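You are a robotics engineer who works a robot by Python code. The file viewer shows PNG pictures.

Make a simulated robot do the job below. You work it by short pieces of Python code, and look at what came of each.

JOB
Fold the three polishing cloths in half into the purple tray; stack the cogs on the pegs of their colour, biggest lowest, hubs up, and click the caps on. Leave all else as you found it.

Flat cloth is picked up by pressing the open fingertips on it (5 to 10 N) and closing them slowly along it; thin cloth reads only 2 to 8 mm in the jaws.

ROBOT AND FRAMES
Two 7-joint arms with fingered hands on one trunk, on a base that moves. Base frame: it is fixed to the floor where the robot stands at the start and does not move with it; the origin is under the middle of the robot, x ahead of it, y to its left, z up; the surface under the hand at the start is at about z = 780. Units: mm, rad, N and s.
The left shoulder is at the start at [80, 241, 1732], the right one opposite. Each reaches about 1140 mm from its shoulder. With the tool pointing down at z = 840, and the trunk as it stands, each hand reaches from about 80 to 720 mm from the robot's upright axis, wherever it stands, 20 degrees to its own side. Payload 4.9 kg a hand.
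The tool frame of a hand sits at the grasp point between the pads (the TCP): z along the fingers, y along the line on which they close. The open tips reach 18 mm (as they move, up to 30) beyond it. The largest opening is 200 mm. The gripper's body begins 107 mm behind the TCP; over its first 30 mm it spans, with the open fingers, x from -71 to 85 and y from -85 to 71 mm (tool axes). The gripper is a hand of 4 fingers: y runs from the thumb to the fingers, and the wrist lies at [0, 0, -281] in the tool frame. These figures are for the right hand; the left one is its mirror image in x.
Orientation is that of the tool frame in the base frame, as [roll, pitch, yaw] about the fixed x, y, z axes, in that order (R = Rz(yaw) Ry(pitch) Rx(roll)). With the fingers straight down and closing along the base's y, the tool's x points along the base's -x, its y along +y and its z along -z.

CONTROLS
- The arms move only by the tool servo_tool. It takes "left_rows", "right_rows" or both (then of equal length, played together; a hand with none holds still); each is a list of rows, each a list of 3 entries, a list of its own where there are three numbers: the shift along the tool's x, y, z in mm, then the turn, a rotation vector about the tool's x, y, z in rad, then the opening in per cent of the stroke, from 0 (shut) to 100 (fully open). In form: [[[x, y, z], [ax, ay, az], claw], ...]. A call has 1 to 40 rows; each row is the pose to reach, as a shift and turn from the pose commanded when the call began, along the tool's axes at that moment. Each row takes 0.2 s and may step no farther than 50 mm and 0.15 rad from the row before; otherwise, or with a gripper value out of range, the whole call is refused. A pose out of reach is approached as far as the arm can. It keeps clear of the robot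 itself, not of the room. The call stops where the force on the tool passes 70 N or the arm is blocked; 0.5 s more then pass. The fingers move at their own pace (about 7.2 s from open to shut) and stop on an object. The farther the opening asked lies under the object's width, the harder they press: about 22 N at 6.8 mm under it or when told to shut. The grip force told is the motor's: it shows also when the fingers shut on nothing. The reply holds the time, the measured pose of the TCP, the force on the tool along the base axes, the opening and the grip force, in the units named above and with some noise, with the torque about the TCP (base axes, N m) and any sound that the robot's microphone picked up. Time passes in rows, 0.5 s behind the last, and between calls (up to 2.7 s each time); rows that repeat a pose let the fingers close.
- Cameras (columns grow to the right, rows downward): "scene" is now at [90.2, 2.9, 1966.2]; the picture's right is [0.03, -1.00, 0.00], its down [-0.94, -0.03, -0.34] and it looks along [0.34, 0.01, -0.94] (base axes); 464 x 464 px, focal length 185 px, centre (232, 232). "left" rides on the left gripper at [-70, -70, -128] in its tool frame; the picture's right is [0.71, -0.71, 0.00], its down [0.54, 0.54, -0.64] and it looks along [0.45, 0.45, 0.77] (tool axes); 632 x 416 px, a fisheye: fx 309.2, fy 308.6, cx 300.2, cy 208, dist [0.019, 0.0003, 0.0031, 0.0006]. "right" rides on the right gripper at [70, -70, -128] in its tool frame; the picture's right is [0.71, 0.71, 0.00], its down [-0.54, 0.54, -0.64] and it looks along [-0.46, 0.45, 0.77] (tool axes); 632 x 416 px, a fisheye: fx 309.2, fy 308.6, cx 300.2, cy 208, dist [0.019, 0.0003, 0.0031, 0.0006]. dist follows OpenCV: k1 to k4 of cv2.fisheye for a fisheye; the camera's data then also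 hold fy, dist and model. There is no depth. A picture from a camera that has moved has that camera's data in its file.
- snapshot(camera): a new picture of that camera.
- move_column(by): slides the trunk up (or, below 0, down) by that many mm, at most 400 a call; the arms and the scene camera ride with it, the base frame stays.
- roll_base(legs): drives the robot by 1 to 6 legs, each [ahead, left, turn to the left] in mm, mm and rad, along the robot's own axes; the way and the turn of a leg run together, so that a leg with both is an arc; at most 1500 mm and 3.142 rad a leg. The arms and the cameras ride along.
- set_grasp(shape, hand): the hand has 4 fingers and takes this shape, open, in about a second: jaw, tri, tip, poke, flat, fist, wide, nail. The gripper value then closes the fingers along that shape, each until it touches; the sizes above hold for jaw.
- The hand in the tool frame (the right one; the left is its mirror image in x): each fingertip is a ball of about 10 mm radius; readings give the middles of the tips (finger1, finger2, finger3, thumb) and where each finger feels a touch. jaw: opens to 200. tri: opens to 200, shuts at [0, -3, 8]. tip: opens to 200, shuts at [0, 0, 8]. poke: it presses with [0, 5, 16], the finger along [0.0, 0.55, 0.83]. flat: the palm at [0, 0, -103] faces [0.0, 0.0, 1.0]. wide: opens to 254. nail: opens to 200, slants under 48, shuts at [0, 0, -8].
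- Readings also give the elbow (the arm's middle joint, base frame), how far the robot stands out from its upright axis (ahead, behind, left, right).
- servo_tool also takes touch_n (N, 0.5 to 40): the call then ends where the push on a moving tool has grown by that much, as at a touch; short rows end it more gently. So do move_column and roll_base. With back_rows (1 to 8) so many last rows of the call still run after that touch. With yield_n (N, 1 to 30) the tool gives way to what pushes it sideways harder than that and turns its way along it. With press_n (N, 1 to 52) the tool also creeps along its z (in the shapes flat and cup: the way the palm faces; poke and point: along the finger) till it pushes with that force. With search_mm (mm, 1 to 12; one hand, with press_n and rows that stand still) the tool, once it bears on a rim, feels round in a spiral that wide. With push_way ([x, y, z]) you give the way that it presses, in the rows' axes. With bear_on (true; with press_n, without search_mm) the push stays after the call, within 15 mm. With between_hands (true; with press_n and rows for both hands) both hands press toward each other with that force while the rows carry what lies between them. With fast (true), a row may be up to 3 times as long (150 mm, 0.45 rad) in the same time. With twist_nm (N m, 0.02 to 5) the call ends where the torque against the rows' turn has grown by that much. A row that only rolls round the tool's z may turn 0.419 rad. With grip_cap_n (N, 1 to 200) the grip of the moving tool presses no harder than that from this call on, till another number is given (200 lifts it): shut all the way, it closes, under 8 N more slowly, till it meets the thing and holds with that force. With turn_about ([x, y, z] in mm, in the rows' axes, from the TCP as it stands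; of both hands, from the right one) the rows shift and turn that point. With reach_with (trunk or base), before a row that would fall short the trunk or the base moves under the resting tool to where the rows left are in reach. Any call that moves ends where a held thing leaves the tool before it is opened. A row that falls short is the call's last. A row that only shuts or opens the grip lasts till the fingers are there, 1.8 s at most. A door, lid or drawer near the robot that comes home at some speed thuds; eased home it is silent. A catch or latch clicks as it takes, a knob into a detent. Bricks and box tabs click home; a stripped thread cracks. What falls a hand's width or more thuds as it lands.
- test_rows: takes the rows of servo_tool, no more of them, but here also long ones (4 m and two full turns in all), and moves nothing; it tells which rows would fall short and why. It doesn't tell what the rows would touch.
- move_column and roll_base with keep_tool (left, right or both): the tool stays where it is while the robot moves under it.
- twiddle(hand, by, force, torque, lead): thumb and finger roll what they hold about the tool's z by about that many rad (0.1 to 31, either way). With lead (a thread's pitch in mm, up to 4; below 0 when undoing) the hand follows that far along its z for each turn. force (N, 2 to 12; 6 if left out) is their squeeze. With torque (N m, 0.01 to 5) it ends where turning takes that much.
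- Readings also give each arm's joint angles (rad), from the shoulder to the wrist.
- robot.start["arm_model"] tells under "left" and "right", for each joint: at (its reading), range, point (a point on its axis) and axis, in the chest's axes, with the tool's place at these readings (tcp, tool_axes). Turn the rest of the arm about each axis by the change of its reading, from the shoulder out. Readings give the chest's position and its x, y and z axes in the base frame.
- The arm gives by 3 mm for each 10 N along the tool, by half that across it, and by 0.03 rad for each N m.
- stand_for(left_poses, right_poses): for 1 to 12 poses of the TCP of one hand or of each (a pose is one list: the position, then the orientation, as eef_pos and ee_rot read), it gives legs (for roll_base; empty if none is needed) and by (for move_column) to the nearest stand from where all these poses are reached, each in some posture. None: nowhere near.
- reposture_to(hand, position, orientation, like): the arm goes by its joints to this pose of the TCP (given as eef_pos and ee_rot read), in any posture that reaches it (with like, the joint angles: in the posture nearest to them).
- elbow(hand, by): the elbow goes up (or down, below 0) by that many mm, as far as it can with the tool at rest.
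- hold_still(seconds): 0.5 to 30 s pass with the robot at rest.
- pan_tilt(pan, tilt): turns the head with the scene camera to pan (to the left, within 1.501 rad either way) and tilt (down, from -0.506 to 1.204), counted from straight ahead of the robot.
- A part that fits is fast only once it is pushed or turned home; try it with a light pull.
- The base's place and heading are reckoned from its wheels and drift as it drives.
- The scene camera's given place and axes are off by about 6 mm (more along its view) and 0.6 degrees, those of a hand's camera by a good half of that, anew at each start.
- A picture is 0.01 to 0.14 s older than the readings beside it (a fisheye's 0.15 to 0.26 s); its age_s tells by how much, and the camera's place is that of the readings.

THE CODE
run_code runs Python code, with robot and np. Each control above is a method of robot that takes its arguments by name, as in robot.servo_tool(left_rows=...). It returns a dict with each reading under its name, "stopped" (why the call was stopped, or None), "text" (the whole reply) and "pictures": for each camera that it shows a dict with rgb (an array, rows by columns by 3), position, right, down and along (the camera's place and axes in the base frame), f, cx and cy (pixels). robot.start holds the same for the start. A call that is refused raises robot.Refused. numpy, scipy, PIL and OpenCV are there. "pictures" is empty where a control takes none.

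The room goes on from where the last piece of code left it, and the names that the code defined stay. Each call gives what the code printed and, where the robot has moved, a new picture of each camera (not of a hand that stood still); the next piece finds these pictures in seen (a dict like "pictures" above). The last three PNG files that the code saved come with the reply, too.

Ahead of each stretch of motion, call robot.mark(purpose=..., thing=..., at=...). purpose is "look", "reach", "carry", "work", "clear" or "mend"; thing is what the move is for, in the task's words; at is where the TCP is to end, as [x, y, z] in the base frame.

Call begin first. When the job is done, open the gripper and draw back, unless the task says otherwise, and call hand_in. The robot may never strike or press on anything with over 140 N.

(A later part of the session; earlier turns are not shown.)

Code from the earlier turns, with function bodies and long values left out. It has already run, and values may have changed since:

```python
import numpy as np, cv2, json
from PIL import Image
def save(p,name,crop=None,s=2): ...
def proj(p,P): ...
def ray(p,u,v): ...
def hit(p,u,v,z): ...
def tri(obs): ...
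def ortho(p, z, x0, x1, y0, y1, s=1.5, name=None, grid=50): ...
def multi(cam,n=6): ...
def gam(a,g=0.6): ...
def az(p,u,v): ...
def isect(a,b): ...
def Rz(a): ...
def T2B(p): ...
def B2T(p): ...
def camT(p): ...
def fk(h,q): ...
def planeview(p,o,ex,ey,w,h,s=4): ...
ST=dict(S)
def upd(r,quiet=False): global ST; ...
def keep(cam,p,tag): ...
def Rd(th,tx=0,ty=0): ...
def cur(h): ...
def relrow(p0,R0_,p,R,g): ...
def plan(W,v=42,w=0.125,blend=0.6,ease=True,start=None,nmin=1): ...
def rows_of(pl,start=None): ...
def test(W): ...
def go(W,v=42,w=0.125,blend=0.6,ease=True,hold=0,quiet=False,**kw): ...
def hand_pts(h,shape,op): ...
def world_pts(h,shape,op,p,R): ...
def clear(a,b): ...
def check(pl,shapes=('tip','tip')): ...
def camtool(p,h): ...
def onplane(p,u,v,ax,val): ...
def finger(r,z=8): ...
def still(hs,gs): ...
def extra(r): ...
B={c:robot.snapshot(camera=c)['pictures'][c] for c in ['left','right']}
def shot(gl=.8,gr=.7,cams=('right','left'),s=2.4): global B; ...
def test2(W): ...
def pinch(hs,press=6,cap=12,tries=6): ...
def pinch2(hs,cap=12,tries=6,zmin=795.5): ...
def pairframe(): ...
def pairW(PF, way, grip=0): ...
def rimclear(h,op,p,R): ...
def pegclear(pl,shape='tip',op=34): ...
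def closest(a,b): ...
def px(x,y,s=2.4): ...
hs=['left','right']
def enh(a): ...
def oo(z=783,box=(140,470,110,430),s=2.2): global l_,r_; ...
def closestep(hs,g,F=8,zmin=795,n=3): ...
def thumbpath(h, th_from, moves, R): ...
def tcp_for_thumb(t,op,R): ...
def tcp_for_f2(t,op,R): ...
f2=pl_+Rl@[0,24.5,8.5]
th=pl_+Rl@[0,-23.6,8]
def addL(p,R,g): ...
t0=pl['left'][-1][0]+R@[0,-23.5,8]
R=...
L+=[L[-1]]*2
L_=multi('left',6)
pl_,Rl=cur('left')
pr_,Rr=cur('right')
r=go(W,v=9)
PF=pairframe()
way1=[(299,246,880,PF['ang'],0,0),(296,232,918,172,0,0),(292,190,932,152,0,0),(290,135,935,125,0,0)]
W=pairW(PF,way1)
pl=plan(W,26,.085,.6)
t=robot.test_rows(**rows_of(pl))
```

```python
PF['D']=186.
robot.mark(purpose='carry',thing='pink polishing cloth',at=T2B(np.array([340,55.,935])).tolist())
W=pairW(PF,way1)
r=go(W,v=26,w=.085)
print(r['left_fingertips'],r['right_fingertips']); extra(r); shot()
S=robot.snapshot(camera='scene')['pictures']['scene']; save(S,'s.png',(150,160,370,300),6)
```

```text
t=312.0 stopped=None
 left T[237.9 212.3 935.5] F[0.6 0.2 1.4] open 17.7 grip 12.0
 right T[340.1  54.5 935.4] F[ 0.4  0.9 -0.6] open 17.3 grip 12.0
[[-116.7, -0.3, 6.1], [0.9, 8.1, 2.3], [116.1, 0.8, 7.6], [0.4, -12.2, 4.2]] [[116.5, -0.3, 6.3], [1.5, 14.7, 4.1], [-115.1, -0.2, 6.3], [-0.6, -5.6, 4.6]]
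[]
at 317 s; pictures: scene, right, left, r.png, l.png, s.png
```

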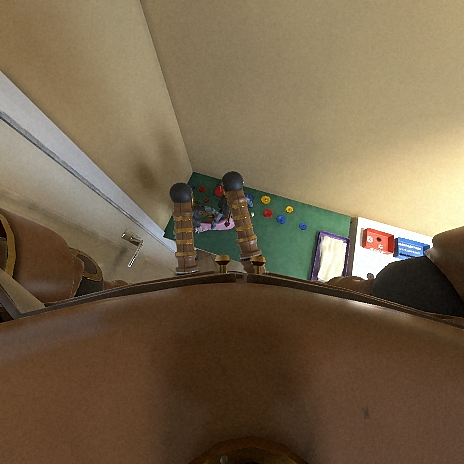

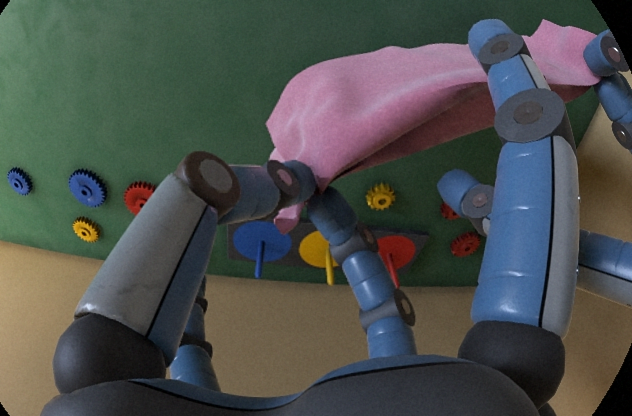

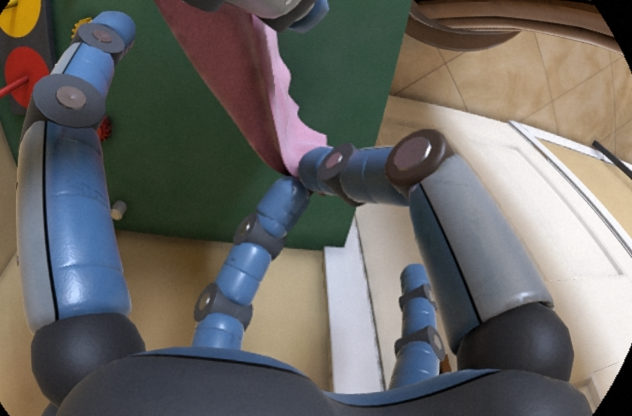

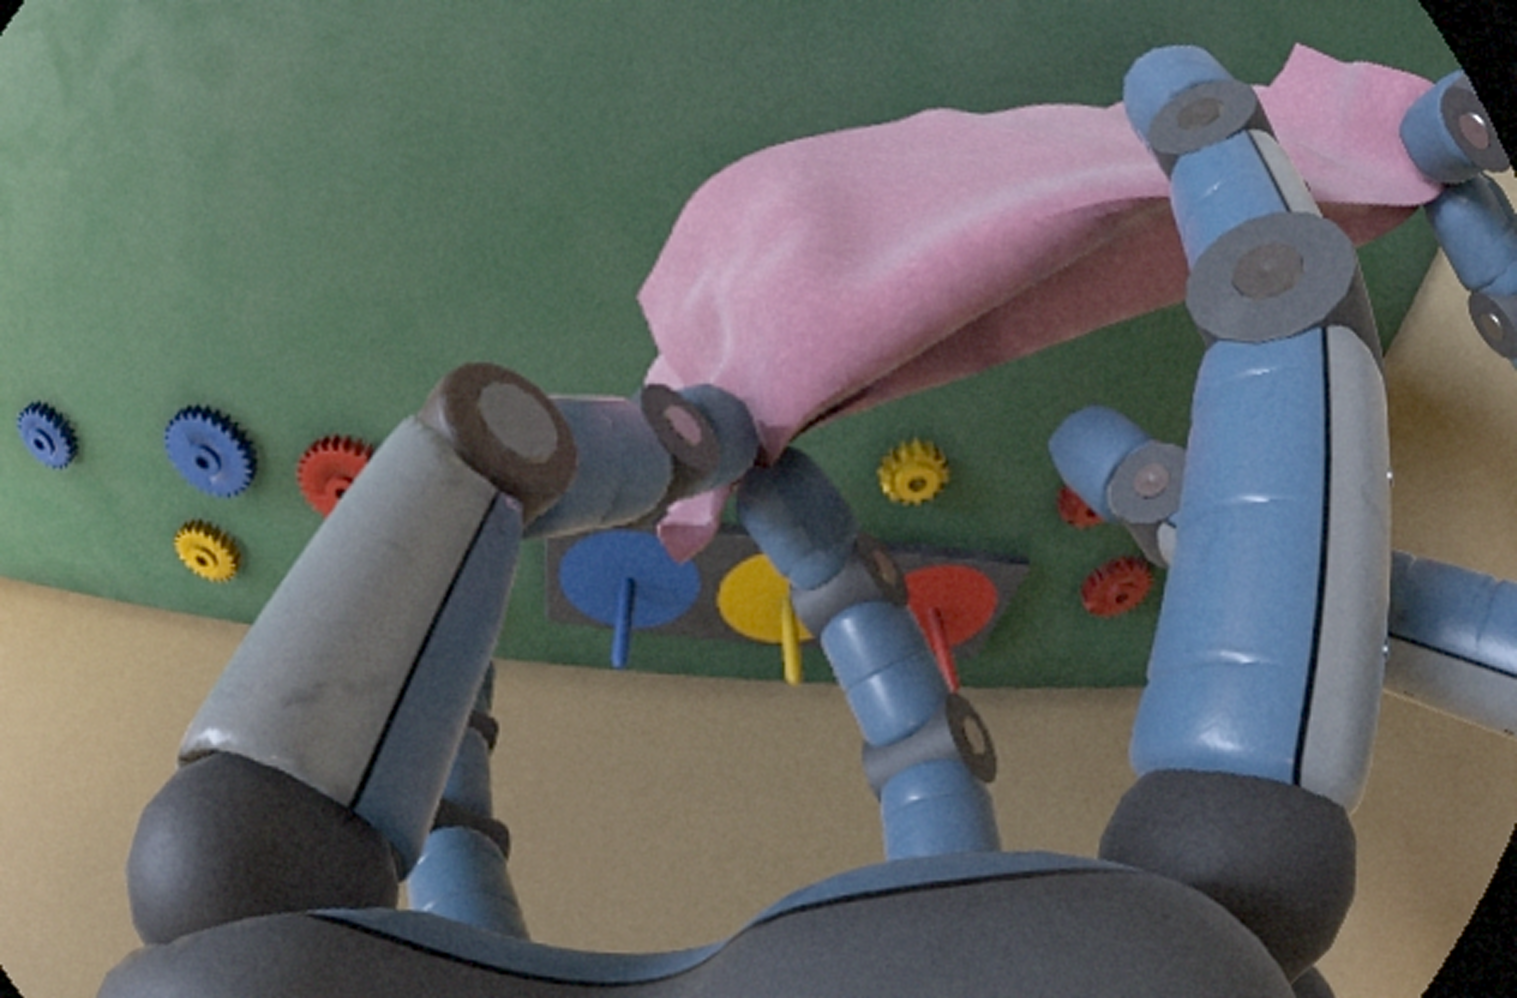

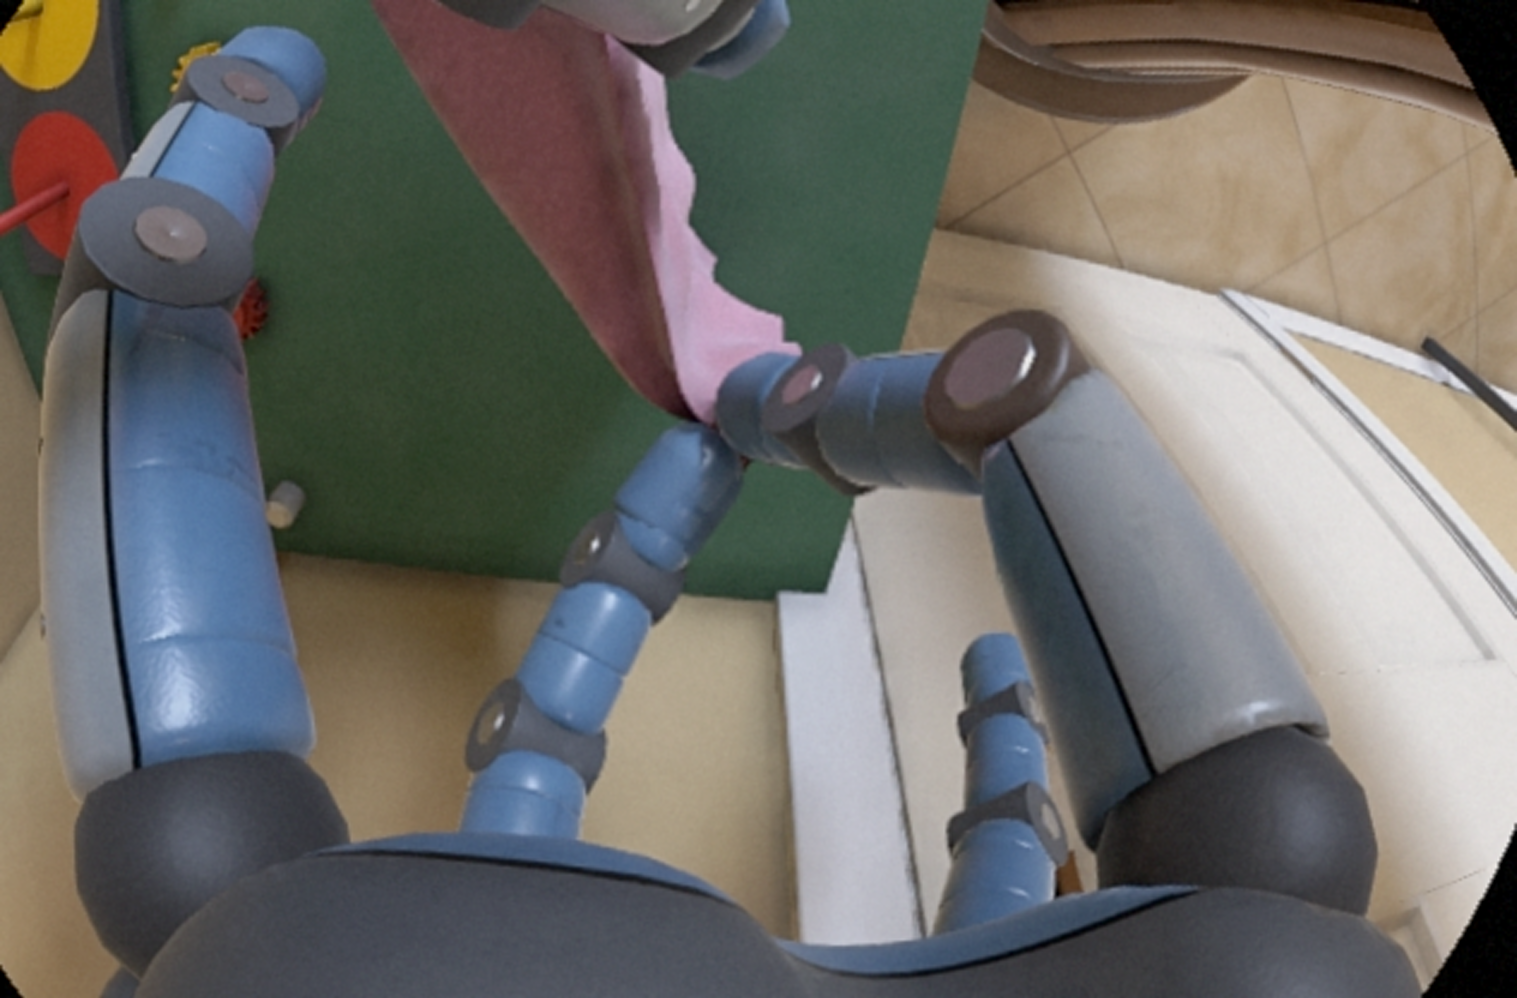

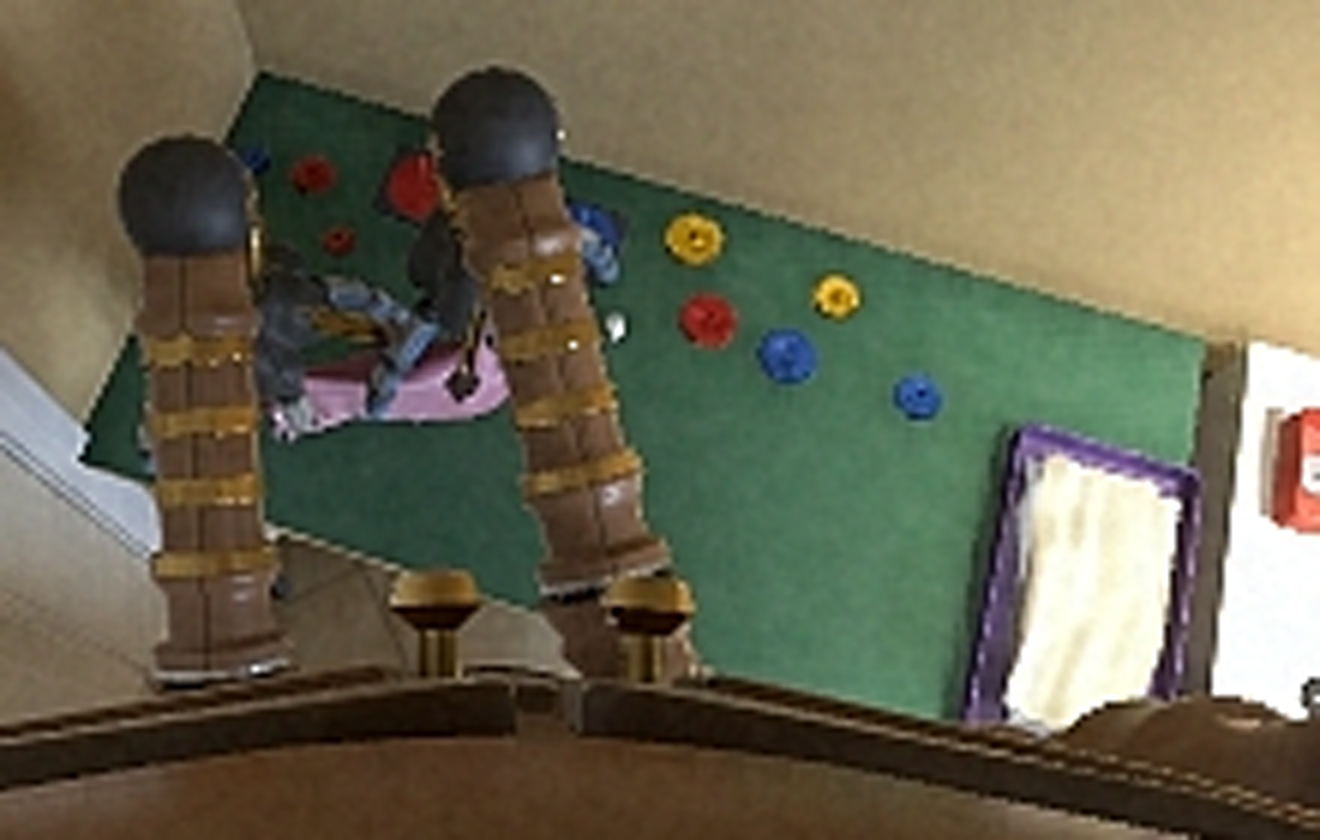

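```python
keep('right',B['right'],'pinkair'); keep('left',B['left'],'pinkair')
def rotB(p,a,c=(-84.9,-129.7)):
    p=np.array(p,float); q=Rz(a)@(p-[c[0],c[1],0])+[c[0],c[1],0]; return q
robot.mark(purpose='carry',thing='pink polishing cloth',at=rotB(ST['right_eef_pos'],-0.575).tolist())
r=upd(robot.roll_base(legs=[[0,0,-0.575]])); print(r['robot x, y, heading'],r['left_fingertips'],r['right_fingertips']); extra(r)
PF2=pairframe(); print(PF2['C'],PF2['ang'],PF2['D'])
way2=[(325,-200,958,55,0,0),(318,-290,968,30,0,0),(313,-390,968,10,0,0),(313,-470,960,0,0,0),(313,-484,945,0,0,0)]
W=pairW(PF,way2); pl=plan(W,32,.1,.6); check(pl)
t=robot.test_rows(**rows_of(pl)); print(t['text'])
```

```text
t=319.4 stopped=None
 left T[350.3 -34.3 935.7] F[0.8 0.1 1.3] open 17.7 grip 12.1
 right T[ 349.8 -222.4  935.4] F[-1.   0.4 -0.8] open 17.3 grip 12.0
[-84.0, -127.0, -0.006] [[-116.7, -0.3, 6.1], [0.9, 8.1, 2.3], [116.1, 0.8, 7.6], [0.4, -12.2, 4.2]] [[116.5, -0.3, 6.3], [0.7, 15.3, 3.6], [-115.1, -0.2, 6.3], [-0.6, -5.6, 4.6]]
[]
[ 351.3641066  -127.90084499  935.5575446 ] 91.85567080737798 186.05227210241137
rows 20 min hands/far wall/left wall/table [ 10.  72. 310. 136.] [ 3 19  0  0]
every row is in reach
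left fingertips at the last pose, as now bent (base frame): [[429.0, -415.0, 938.0], [531.0, -358.0, 943.0], [624.0, -289.0, 938.0], [520.0, -342.0, 941.0]]
right fingertips at the last pose, as now bent (base frame): [[442.0, -335.0, 939.0], [354.0, -410.0, 942.0], [248.0, -461.0, 939.0], [341.0, -393.0, 941.0]]
at 320 s; pictures: scene, right, left
```

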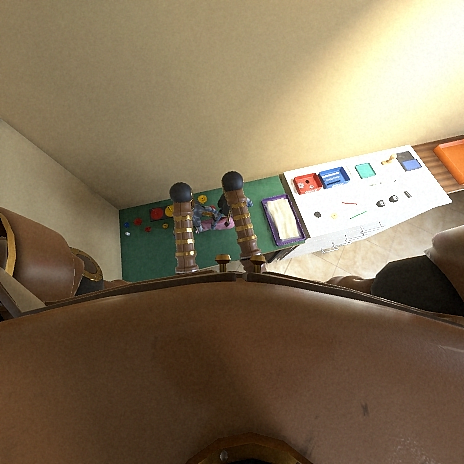

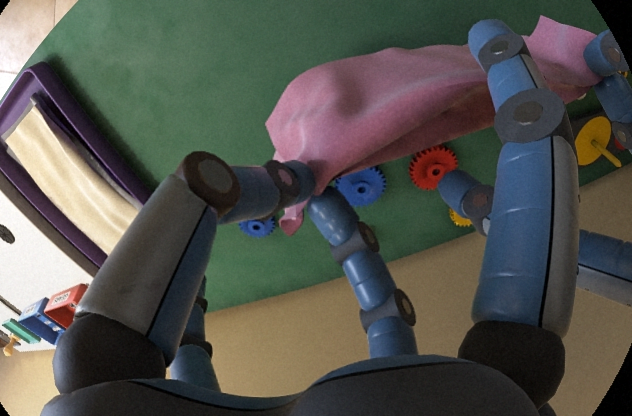

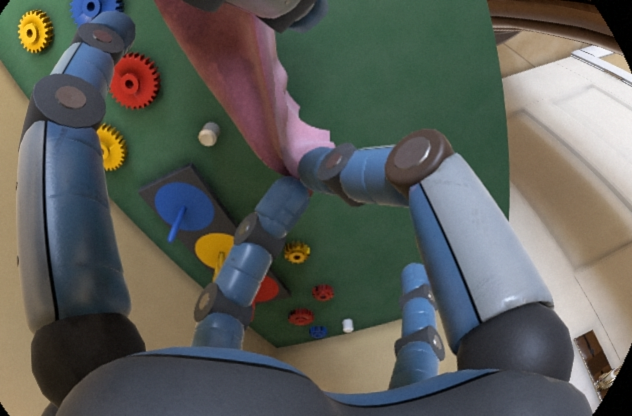

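```python
keep('right',seen['right'],'pinkair2'); keep('left',seen['left'],'pinkair2')
way2=[(328,-205,958,55,0,0),(318,-290,968,30,0,0),(313,-390,968,10,0,0),(313,-465,962,0,0,0),(313,-488,950,0,0,0)]
W=pairW(PF,way2)
robot.mark(purpose='carry',thing='pink polishing cloth',at=T2B(W['right'][-1][0]).tolist())
r=go(W,v=32,w=.1); print(r['left_fingertips'],r['right_fingertips']); extra(r); shot()
S=multi('scene',4); ortho(camT(S),817,100,520,-680,-380,s=3,name='s.png')
```

```text
t=326.0 stopped=None
 left T[ 406.9 -490.2  948.8] F[0.2 0.  1.7] open 17.3 grip 12.3
 right T[ 219.  -483.9  949.4] F[ 0.8 -0.5  0. ] open 16.7 grip 12.1
[[-116.7, -0.3, 6.1], [0.9, 8.1, 2.3], [116.1, 0.8, 7.6], [0.3, -11.7, 4.1]] [[116.5, -0.3, 6.3], [3.1, 14.7, 3.7], [-115.1, -0.2, 6.3], [-0.6, -5.6, 4.6]]
[]
at 330 s; pictures: scene, right, left, r.png, l.png, s.png
```

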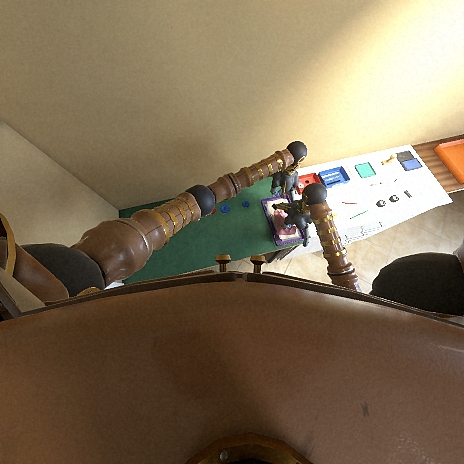

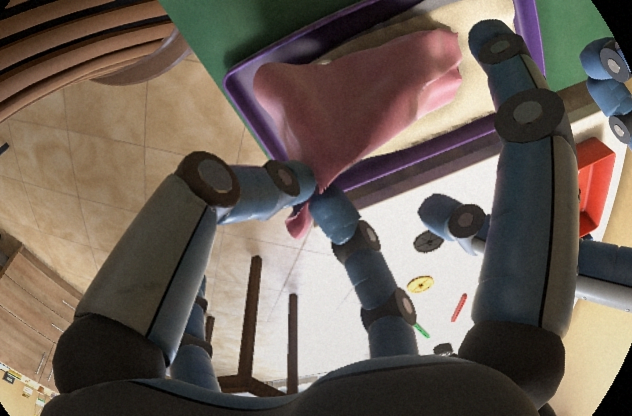

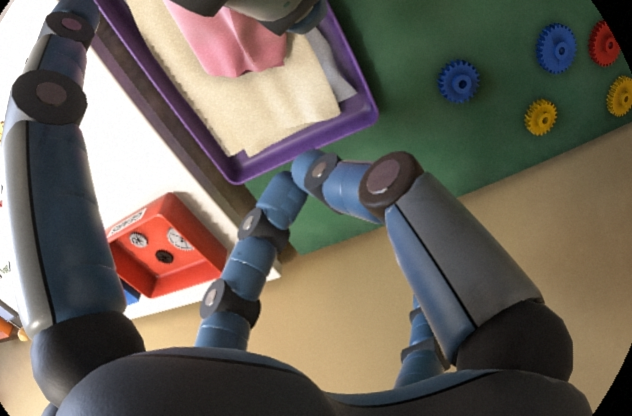

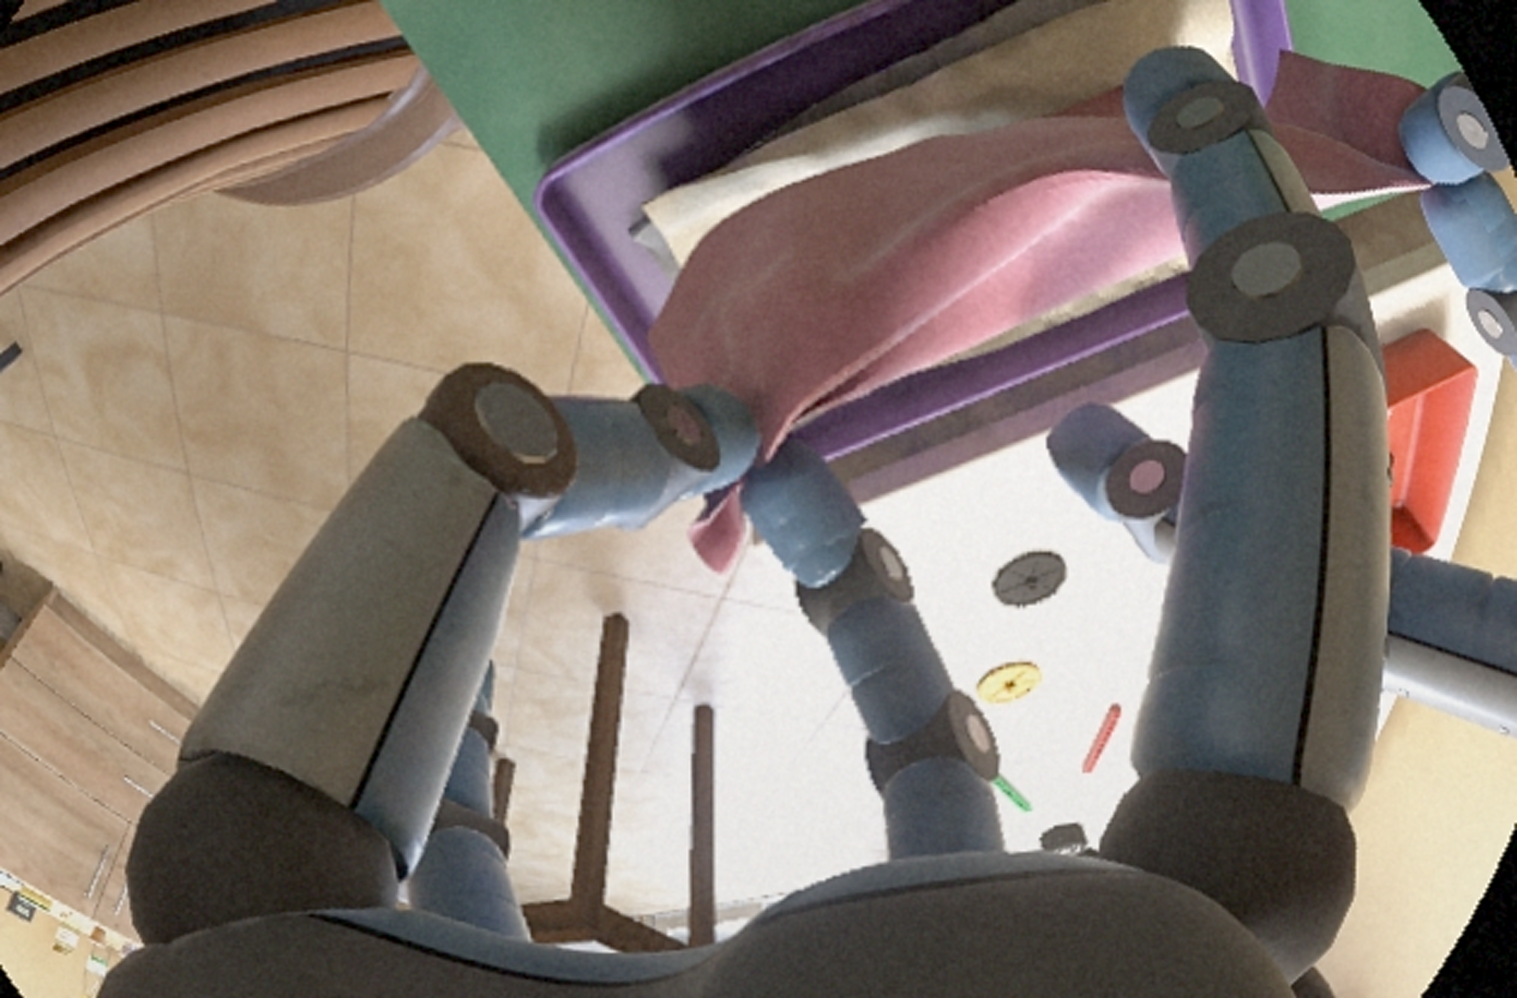

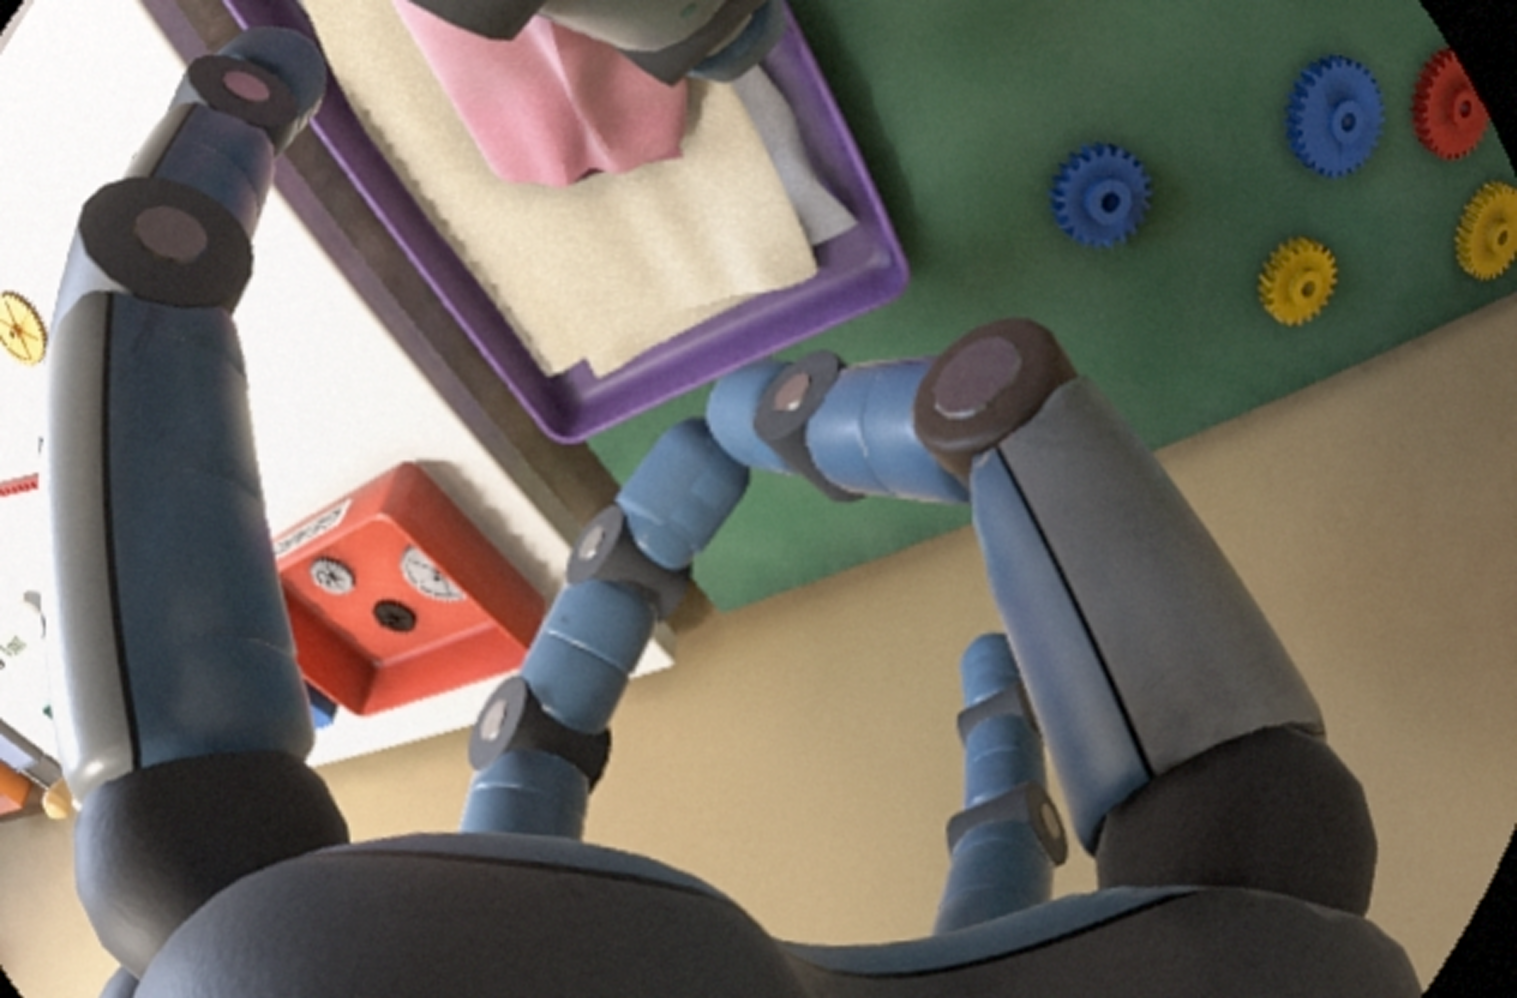

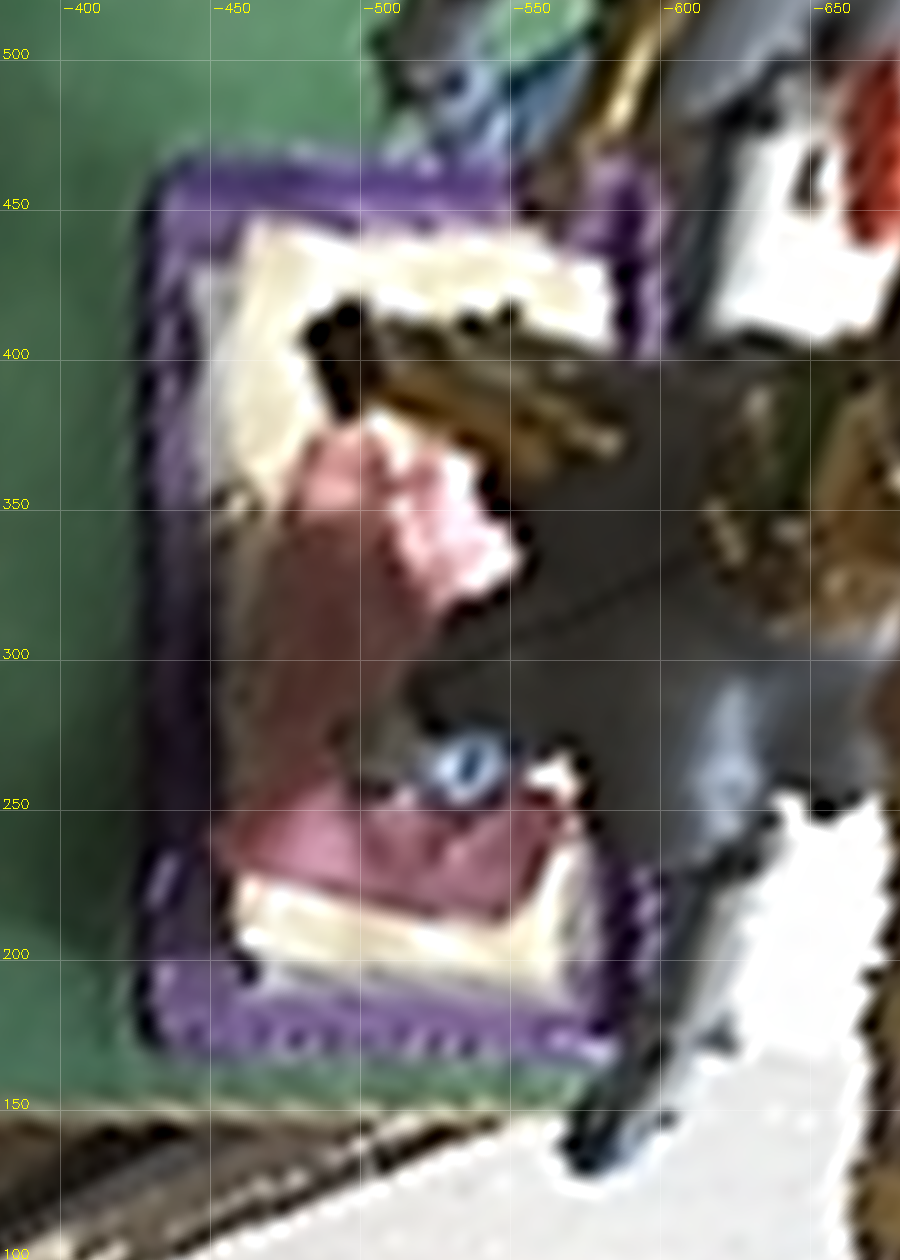

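```python
R_=multi('right',6); L_=multi('left',6)
keep('right',R_,'traydrop'); keep('left',L_,'traydrop')
save(gam(R_['rgb'],.75),'r.png',(200,0,560,260),4); save(gam(L_['rgb'],1.),'l.png',(100,0,400,200),4.5)
r_=camT(R_); l_=camT(L_)
Image.fromarray(np.hstack([ortho(gamP:=dict(r_,rgb=gam(r_['rgb'],.75)),805,140,500,-630,-410,s=3),ortho(l_,805,140,500,-630,-410,s=3)])).save('o.png')
print(ST['left_fingertips'],ST['right_fingertips'])
```

```text
[[-116.7, -0.3, 6.1], [0.9, 8.1, 2.3], [116.1, 0.8, 7.6], [0.3, -11.7, 4.1]] [[116.5, -0.3, 6.3], [3.1, 14.7, 3.7], [-115.1, -0.2, 6.3], [-0.6, -5.6, 4.6]]
at 330 s; pictures: r.png, l.png, o.png
```

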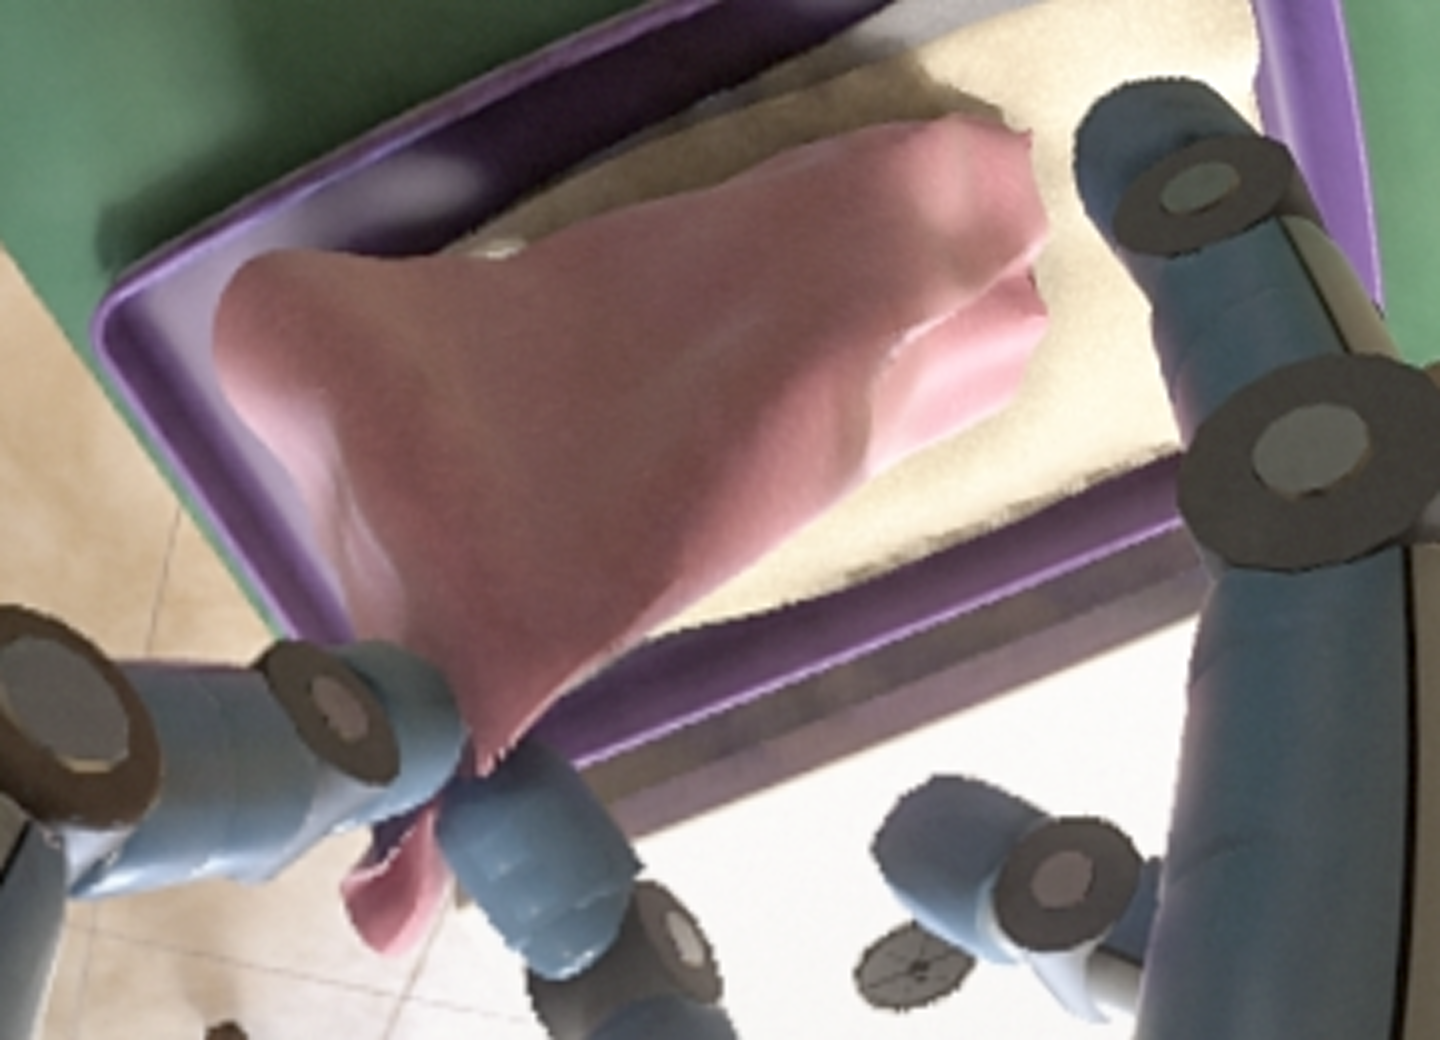

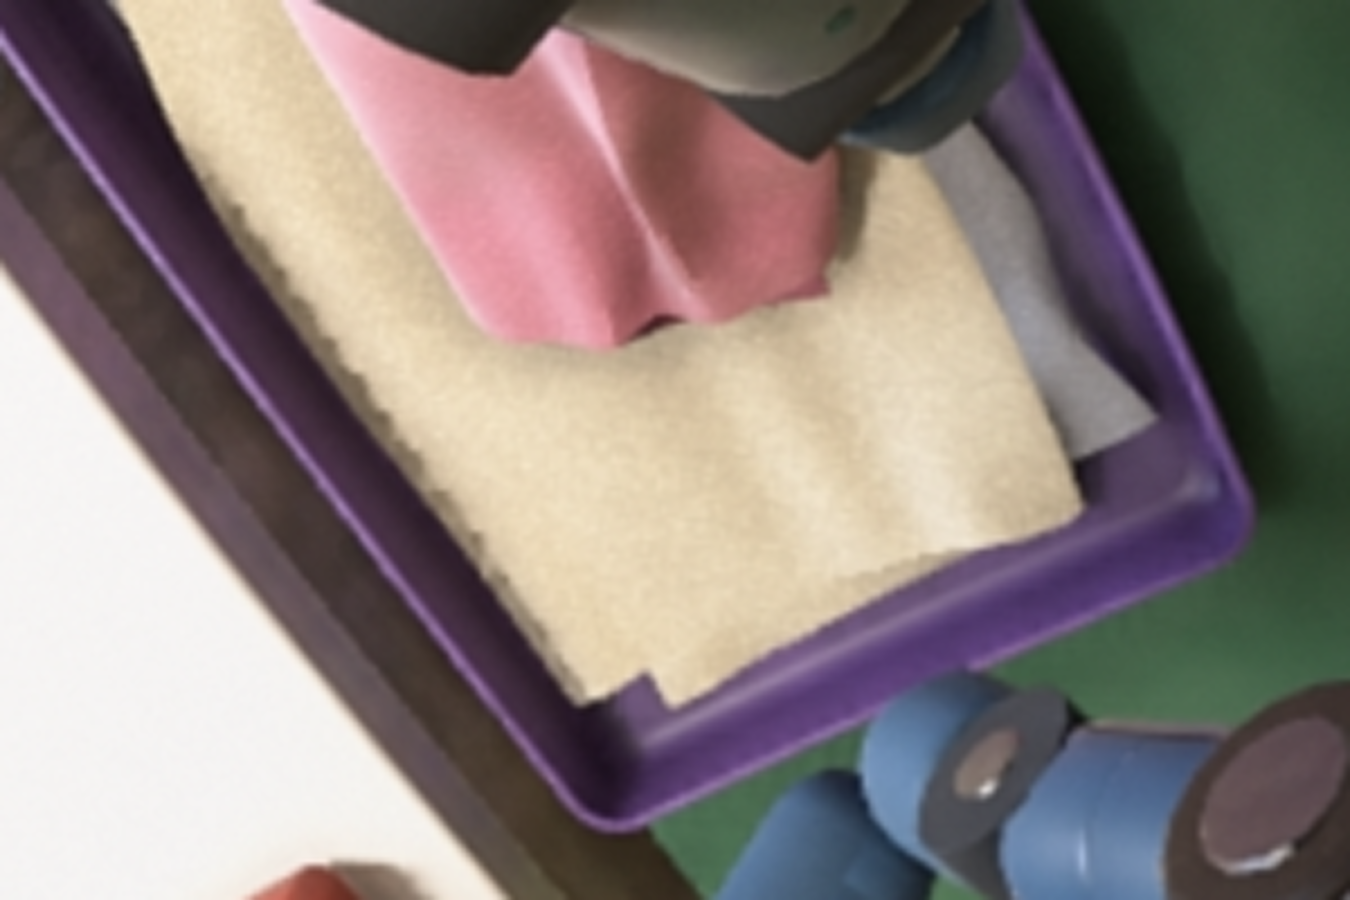

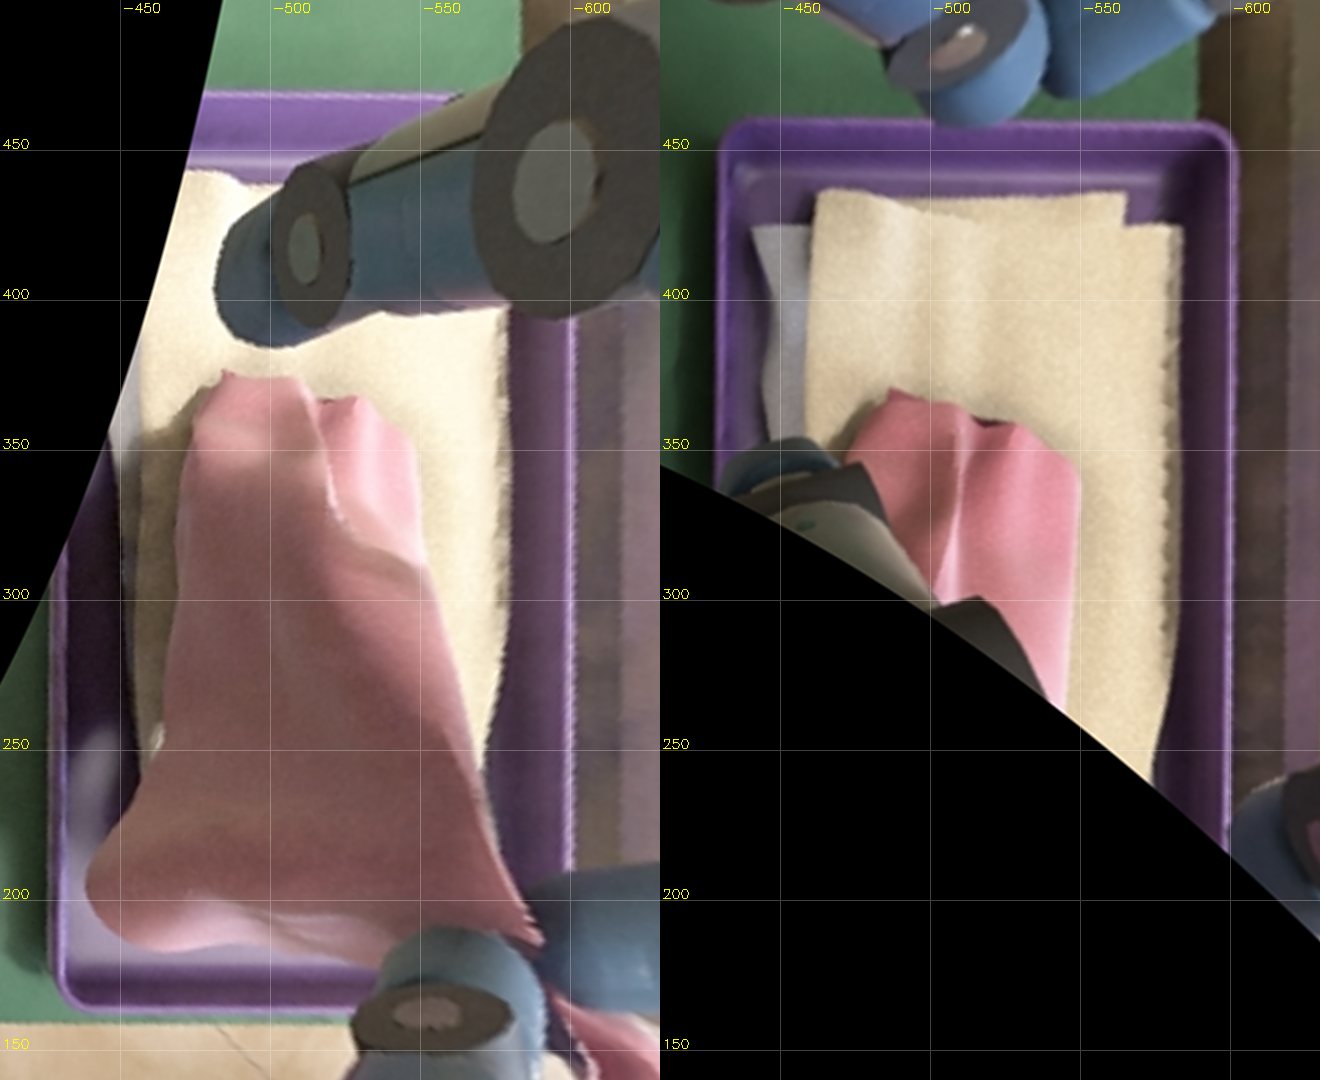

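```python
print(finger(116),finger(144),finger(10))
def hand_pts2(h,op,spare):
    out=[]
    for dx,dy in[(1,0),(0,1),(-1,0),(0,-1)]:
        f=finger(spare if dx else op/2+10); rad=[16,12,11,10]
        for i in range(3):
            for t in np.linspace(0,1,7):
                q=f[i]*(1-t)+f[i+1]*t; out.append([dx*q[0],dy*q[0],q[1],rad[i]*(1-t)+rad[i+1]*t])
    return np.vstack([out,hand_pts(h,'tip',op)[84:]])
def wp2(h,op,spare,p,R):
    a=hand_pts2(h,op,spare); return np.c_[a[:,:3]@R.T+np.array(p),a[:,3]]
for pr in[(170,-490,900),(160,-490,890),(150,-490,885),(160,-480,900),(150,-480,870)]:
    a=wp2('right',0,116,pr,Rd(-163))
    print(pr,[round(clear(a,wp2('left',op,sp,(330,-520,z),Rd(-163)))) for op,sp,z in((50,144,900),(50,144,860),(50,144,822),(0,116,822))])
W={'right':[((200,-484,940),Rd(-163),0),((155,-484,890),Rd(-163),0)],'left':[((400,-510,910),Rd(-163),25),((335,-520,850),Rd(-163),25)]}
print(robot.test_rows(**rows_of(plan(W,20)))['text'])
print(camT(L_)['position'],camT(R_)['position'])
```

```text
[array([  57., -112.]), array([ 96.5, -61. ]), array([109., -22.]), array([116,   8])] [array([  57., -112.]), array([103., -66.]), array([131., -38.]), array([145. , -12.5])] [array([  57., -112.]), array([ 66., -47.]), array([ 28., -14.]), array([10,  8])]
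(170, -490, 900) [-10, -26, -5, -5]
(160, -490, 890) [1, -16, -17, -17]
(150, -490, 885) [7, -6, -18, -18]
(160, -480, 900) [0, -14, -4, -4]
(150, -480, 870) [8, 4, -9, -9]
every row is in reach
left fingertips at the last pose, as now bent (base frame): [[356.0, -476.0, 853.0], [472.0, -412.0, 843.0], [578.0, -332.0, 854.0], [463.0, -398.0, 843.0]]
right fingertips at the last pose, as now bent (base frame): [[382.0, -357.0, 885.0], [295.0, -431.0, 886.0], [188.0, -483.0, 884.0], [281.0, -415.0, 886.0]]
[ 319.9294948  -443.43812236 1076.9       ] [ 265.28145413 -397.00018904 1077.3       ]
at 330 s; pictures: scene
```

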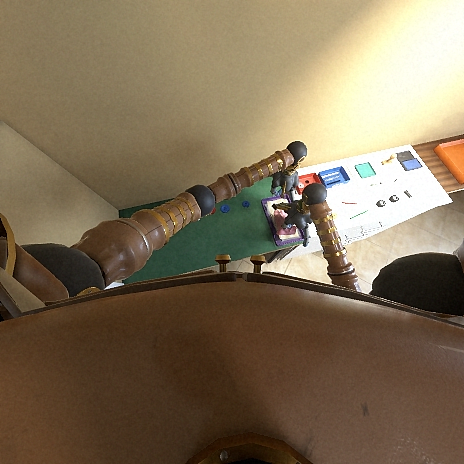

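```python
res=[]
for thL in(-170,-163,-155,-148):
  Ls=[wp2('left',op,sp,(330,-520,z),Rd(thL)) for op,sp,z in((50,144,880),(50,144,850),(50,144,822),(0,116,822))]
  for thR in(-170,-163,-155,-145,-135):
    for u in(145,160):
      for v in(-520,-500,-480,-460):
        for z in(850,870,890):
          d=np.linalg.norm(np.array([u,v,z])-[330,-520,822])
          if d>198: continue
          a=wp2('right',0,116,(u,v,z),Rd(thR))
          res.append((round(min(clear(a,b) for b in Ls)),thL,thR,u,v,z,round(d)))
res.sort(reverse=True)
for x in res[:12]: print(x)
print([x for x in res if x[1]==-163 and x[2] in(-163,-155)][:8])
```

```text
(23, -163, -135, 145, -460, 850, 196)
(23, -163, -145, 145, -460, 850, 196)
(23, -163, -155, 145, -460, 850, 196)
(21, -148, -145, 145, -460, 850, 196)
(20, -148, -155, 145, -460, 850, 196)
(20, -148, -163, 145, -460, 850, 196)
(20, -155, -135, 145, -460, 850, 196)
(20, -155, -145, 145, -460, 850, 196)
(20, -155, -155, 145, -460, 850, 196)
(20, -155, -163, 145, -460, 850, 196)
(18, -155, -145, 145, -480, 870, 195)
(17, -148, -135, 145, -480, 870, 195)
[(23, -163, -155, 145, -460, 850, 196), (13, -163, -163, 145, -460, 850, 196), (10, -163, -155, 160, -460, 890, 193), (10, -163, -155, 160, -460, 870, 187), (9, -163, -155, 160, -460, 850, 182), (7, -163, -155, 145, -480, 850, 191), (6, -163, -163, 160, -460, 870, 187), (5, -163, -155, 145, -480, 870, 195)]
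at 330 s; pictures: none, as the robot has not moved
```

```python
def check2(pl,spare):
    op={h:ST[h+'_opening'] for h in hs}; out=[]
    for i in range(len(next(iter(pl.values())))):
        pts={}
        for h in hs:
            if h in pl: p,R,g=pl[h][i]; op[h]+=np.clip(g*2-op[h],-5.2,5.2)
            else: p,R=cur(h)
            pts[h]=wp2(h,max(op[h],0) if spare[h]>125 else 0,spare[h],p,R)
        out.append(round(clear(pts['left'],pts['right'])))
    return out
W={'right':[((190,-474,925),Rd(-157),0),((157,-466,888),Rd(-153),0),((156,-466,886),Rd(-153),0)],
   'left':[((405,-500,930),Rd(-163),25),((372,-516,890),Rd(-163),25),((340,-520,860),Rd(-163),25)]}
pl=plan(W,16,.1,.6); print(check2(pl,dict(left=144,right=116)))
robot.mark(purpose='mend',thing='pink polishing cloth',at=T2B(np.array([340,-520.,860])).tolist())
r=go(W,v=16,w=.1); print(r['left_fingertips'],r['right_fingertips']); extra(r); shot(.9,.8)
R_=multi('right',4); L_=multi('left',4); r_=camT(R_); l_=camT(L_)
Image.fromarray(np.hstack([ortho(dict(r_,rgb=gam(r_['rgb'],.75)),808,140,500,-630,-410,s=3),ortho(l_,808,140,500,-630,-410,s=3)])).save('o.png')
```

```text
[21, 30, 35, 37, 39, 40, 39, 30, 23, 20]
t=332.2 stopped=None
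 left T[ 339.8 -520.   860.4] F[-0.7  0.4  0.4] open 50.3 grip 0.0
 right T[ 156.3 -465.8  886.6] F[ 0.8 -0.5  0. ] open 16.7 grip 12.3
[[-146.1, 0.3, -12.7], [-0.1, 35.1, 7.8], [145.7, 0.0, -12.7], [0.2, -35.1, 8.7]] [[116.5, -0.3, 6.3], [1.8, 14.6, 3.8], [-115.1, -0.2, 6.3], [-0.6, -5.6, 4.6]]
[]
at 332 s; pictures: scene, right, left, r.png, l.png, o.png
```

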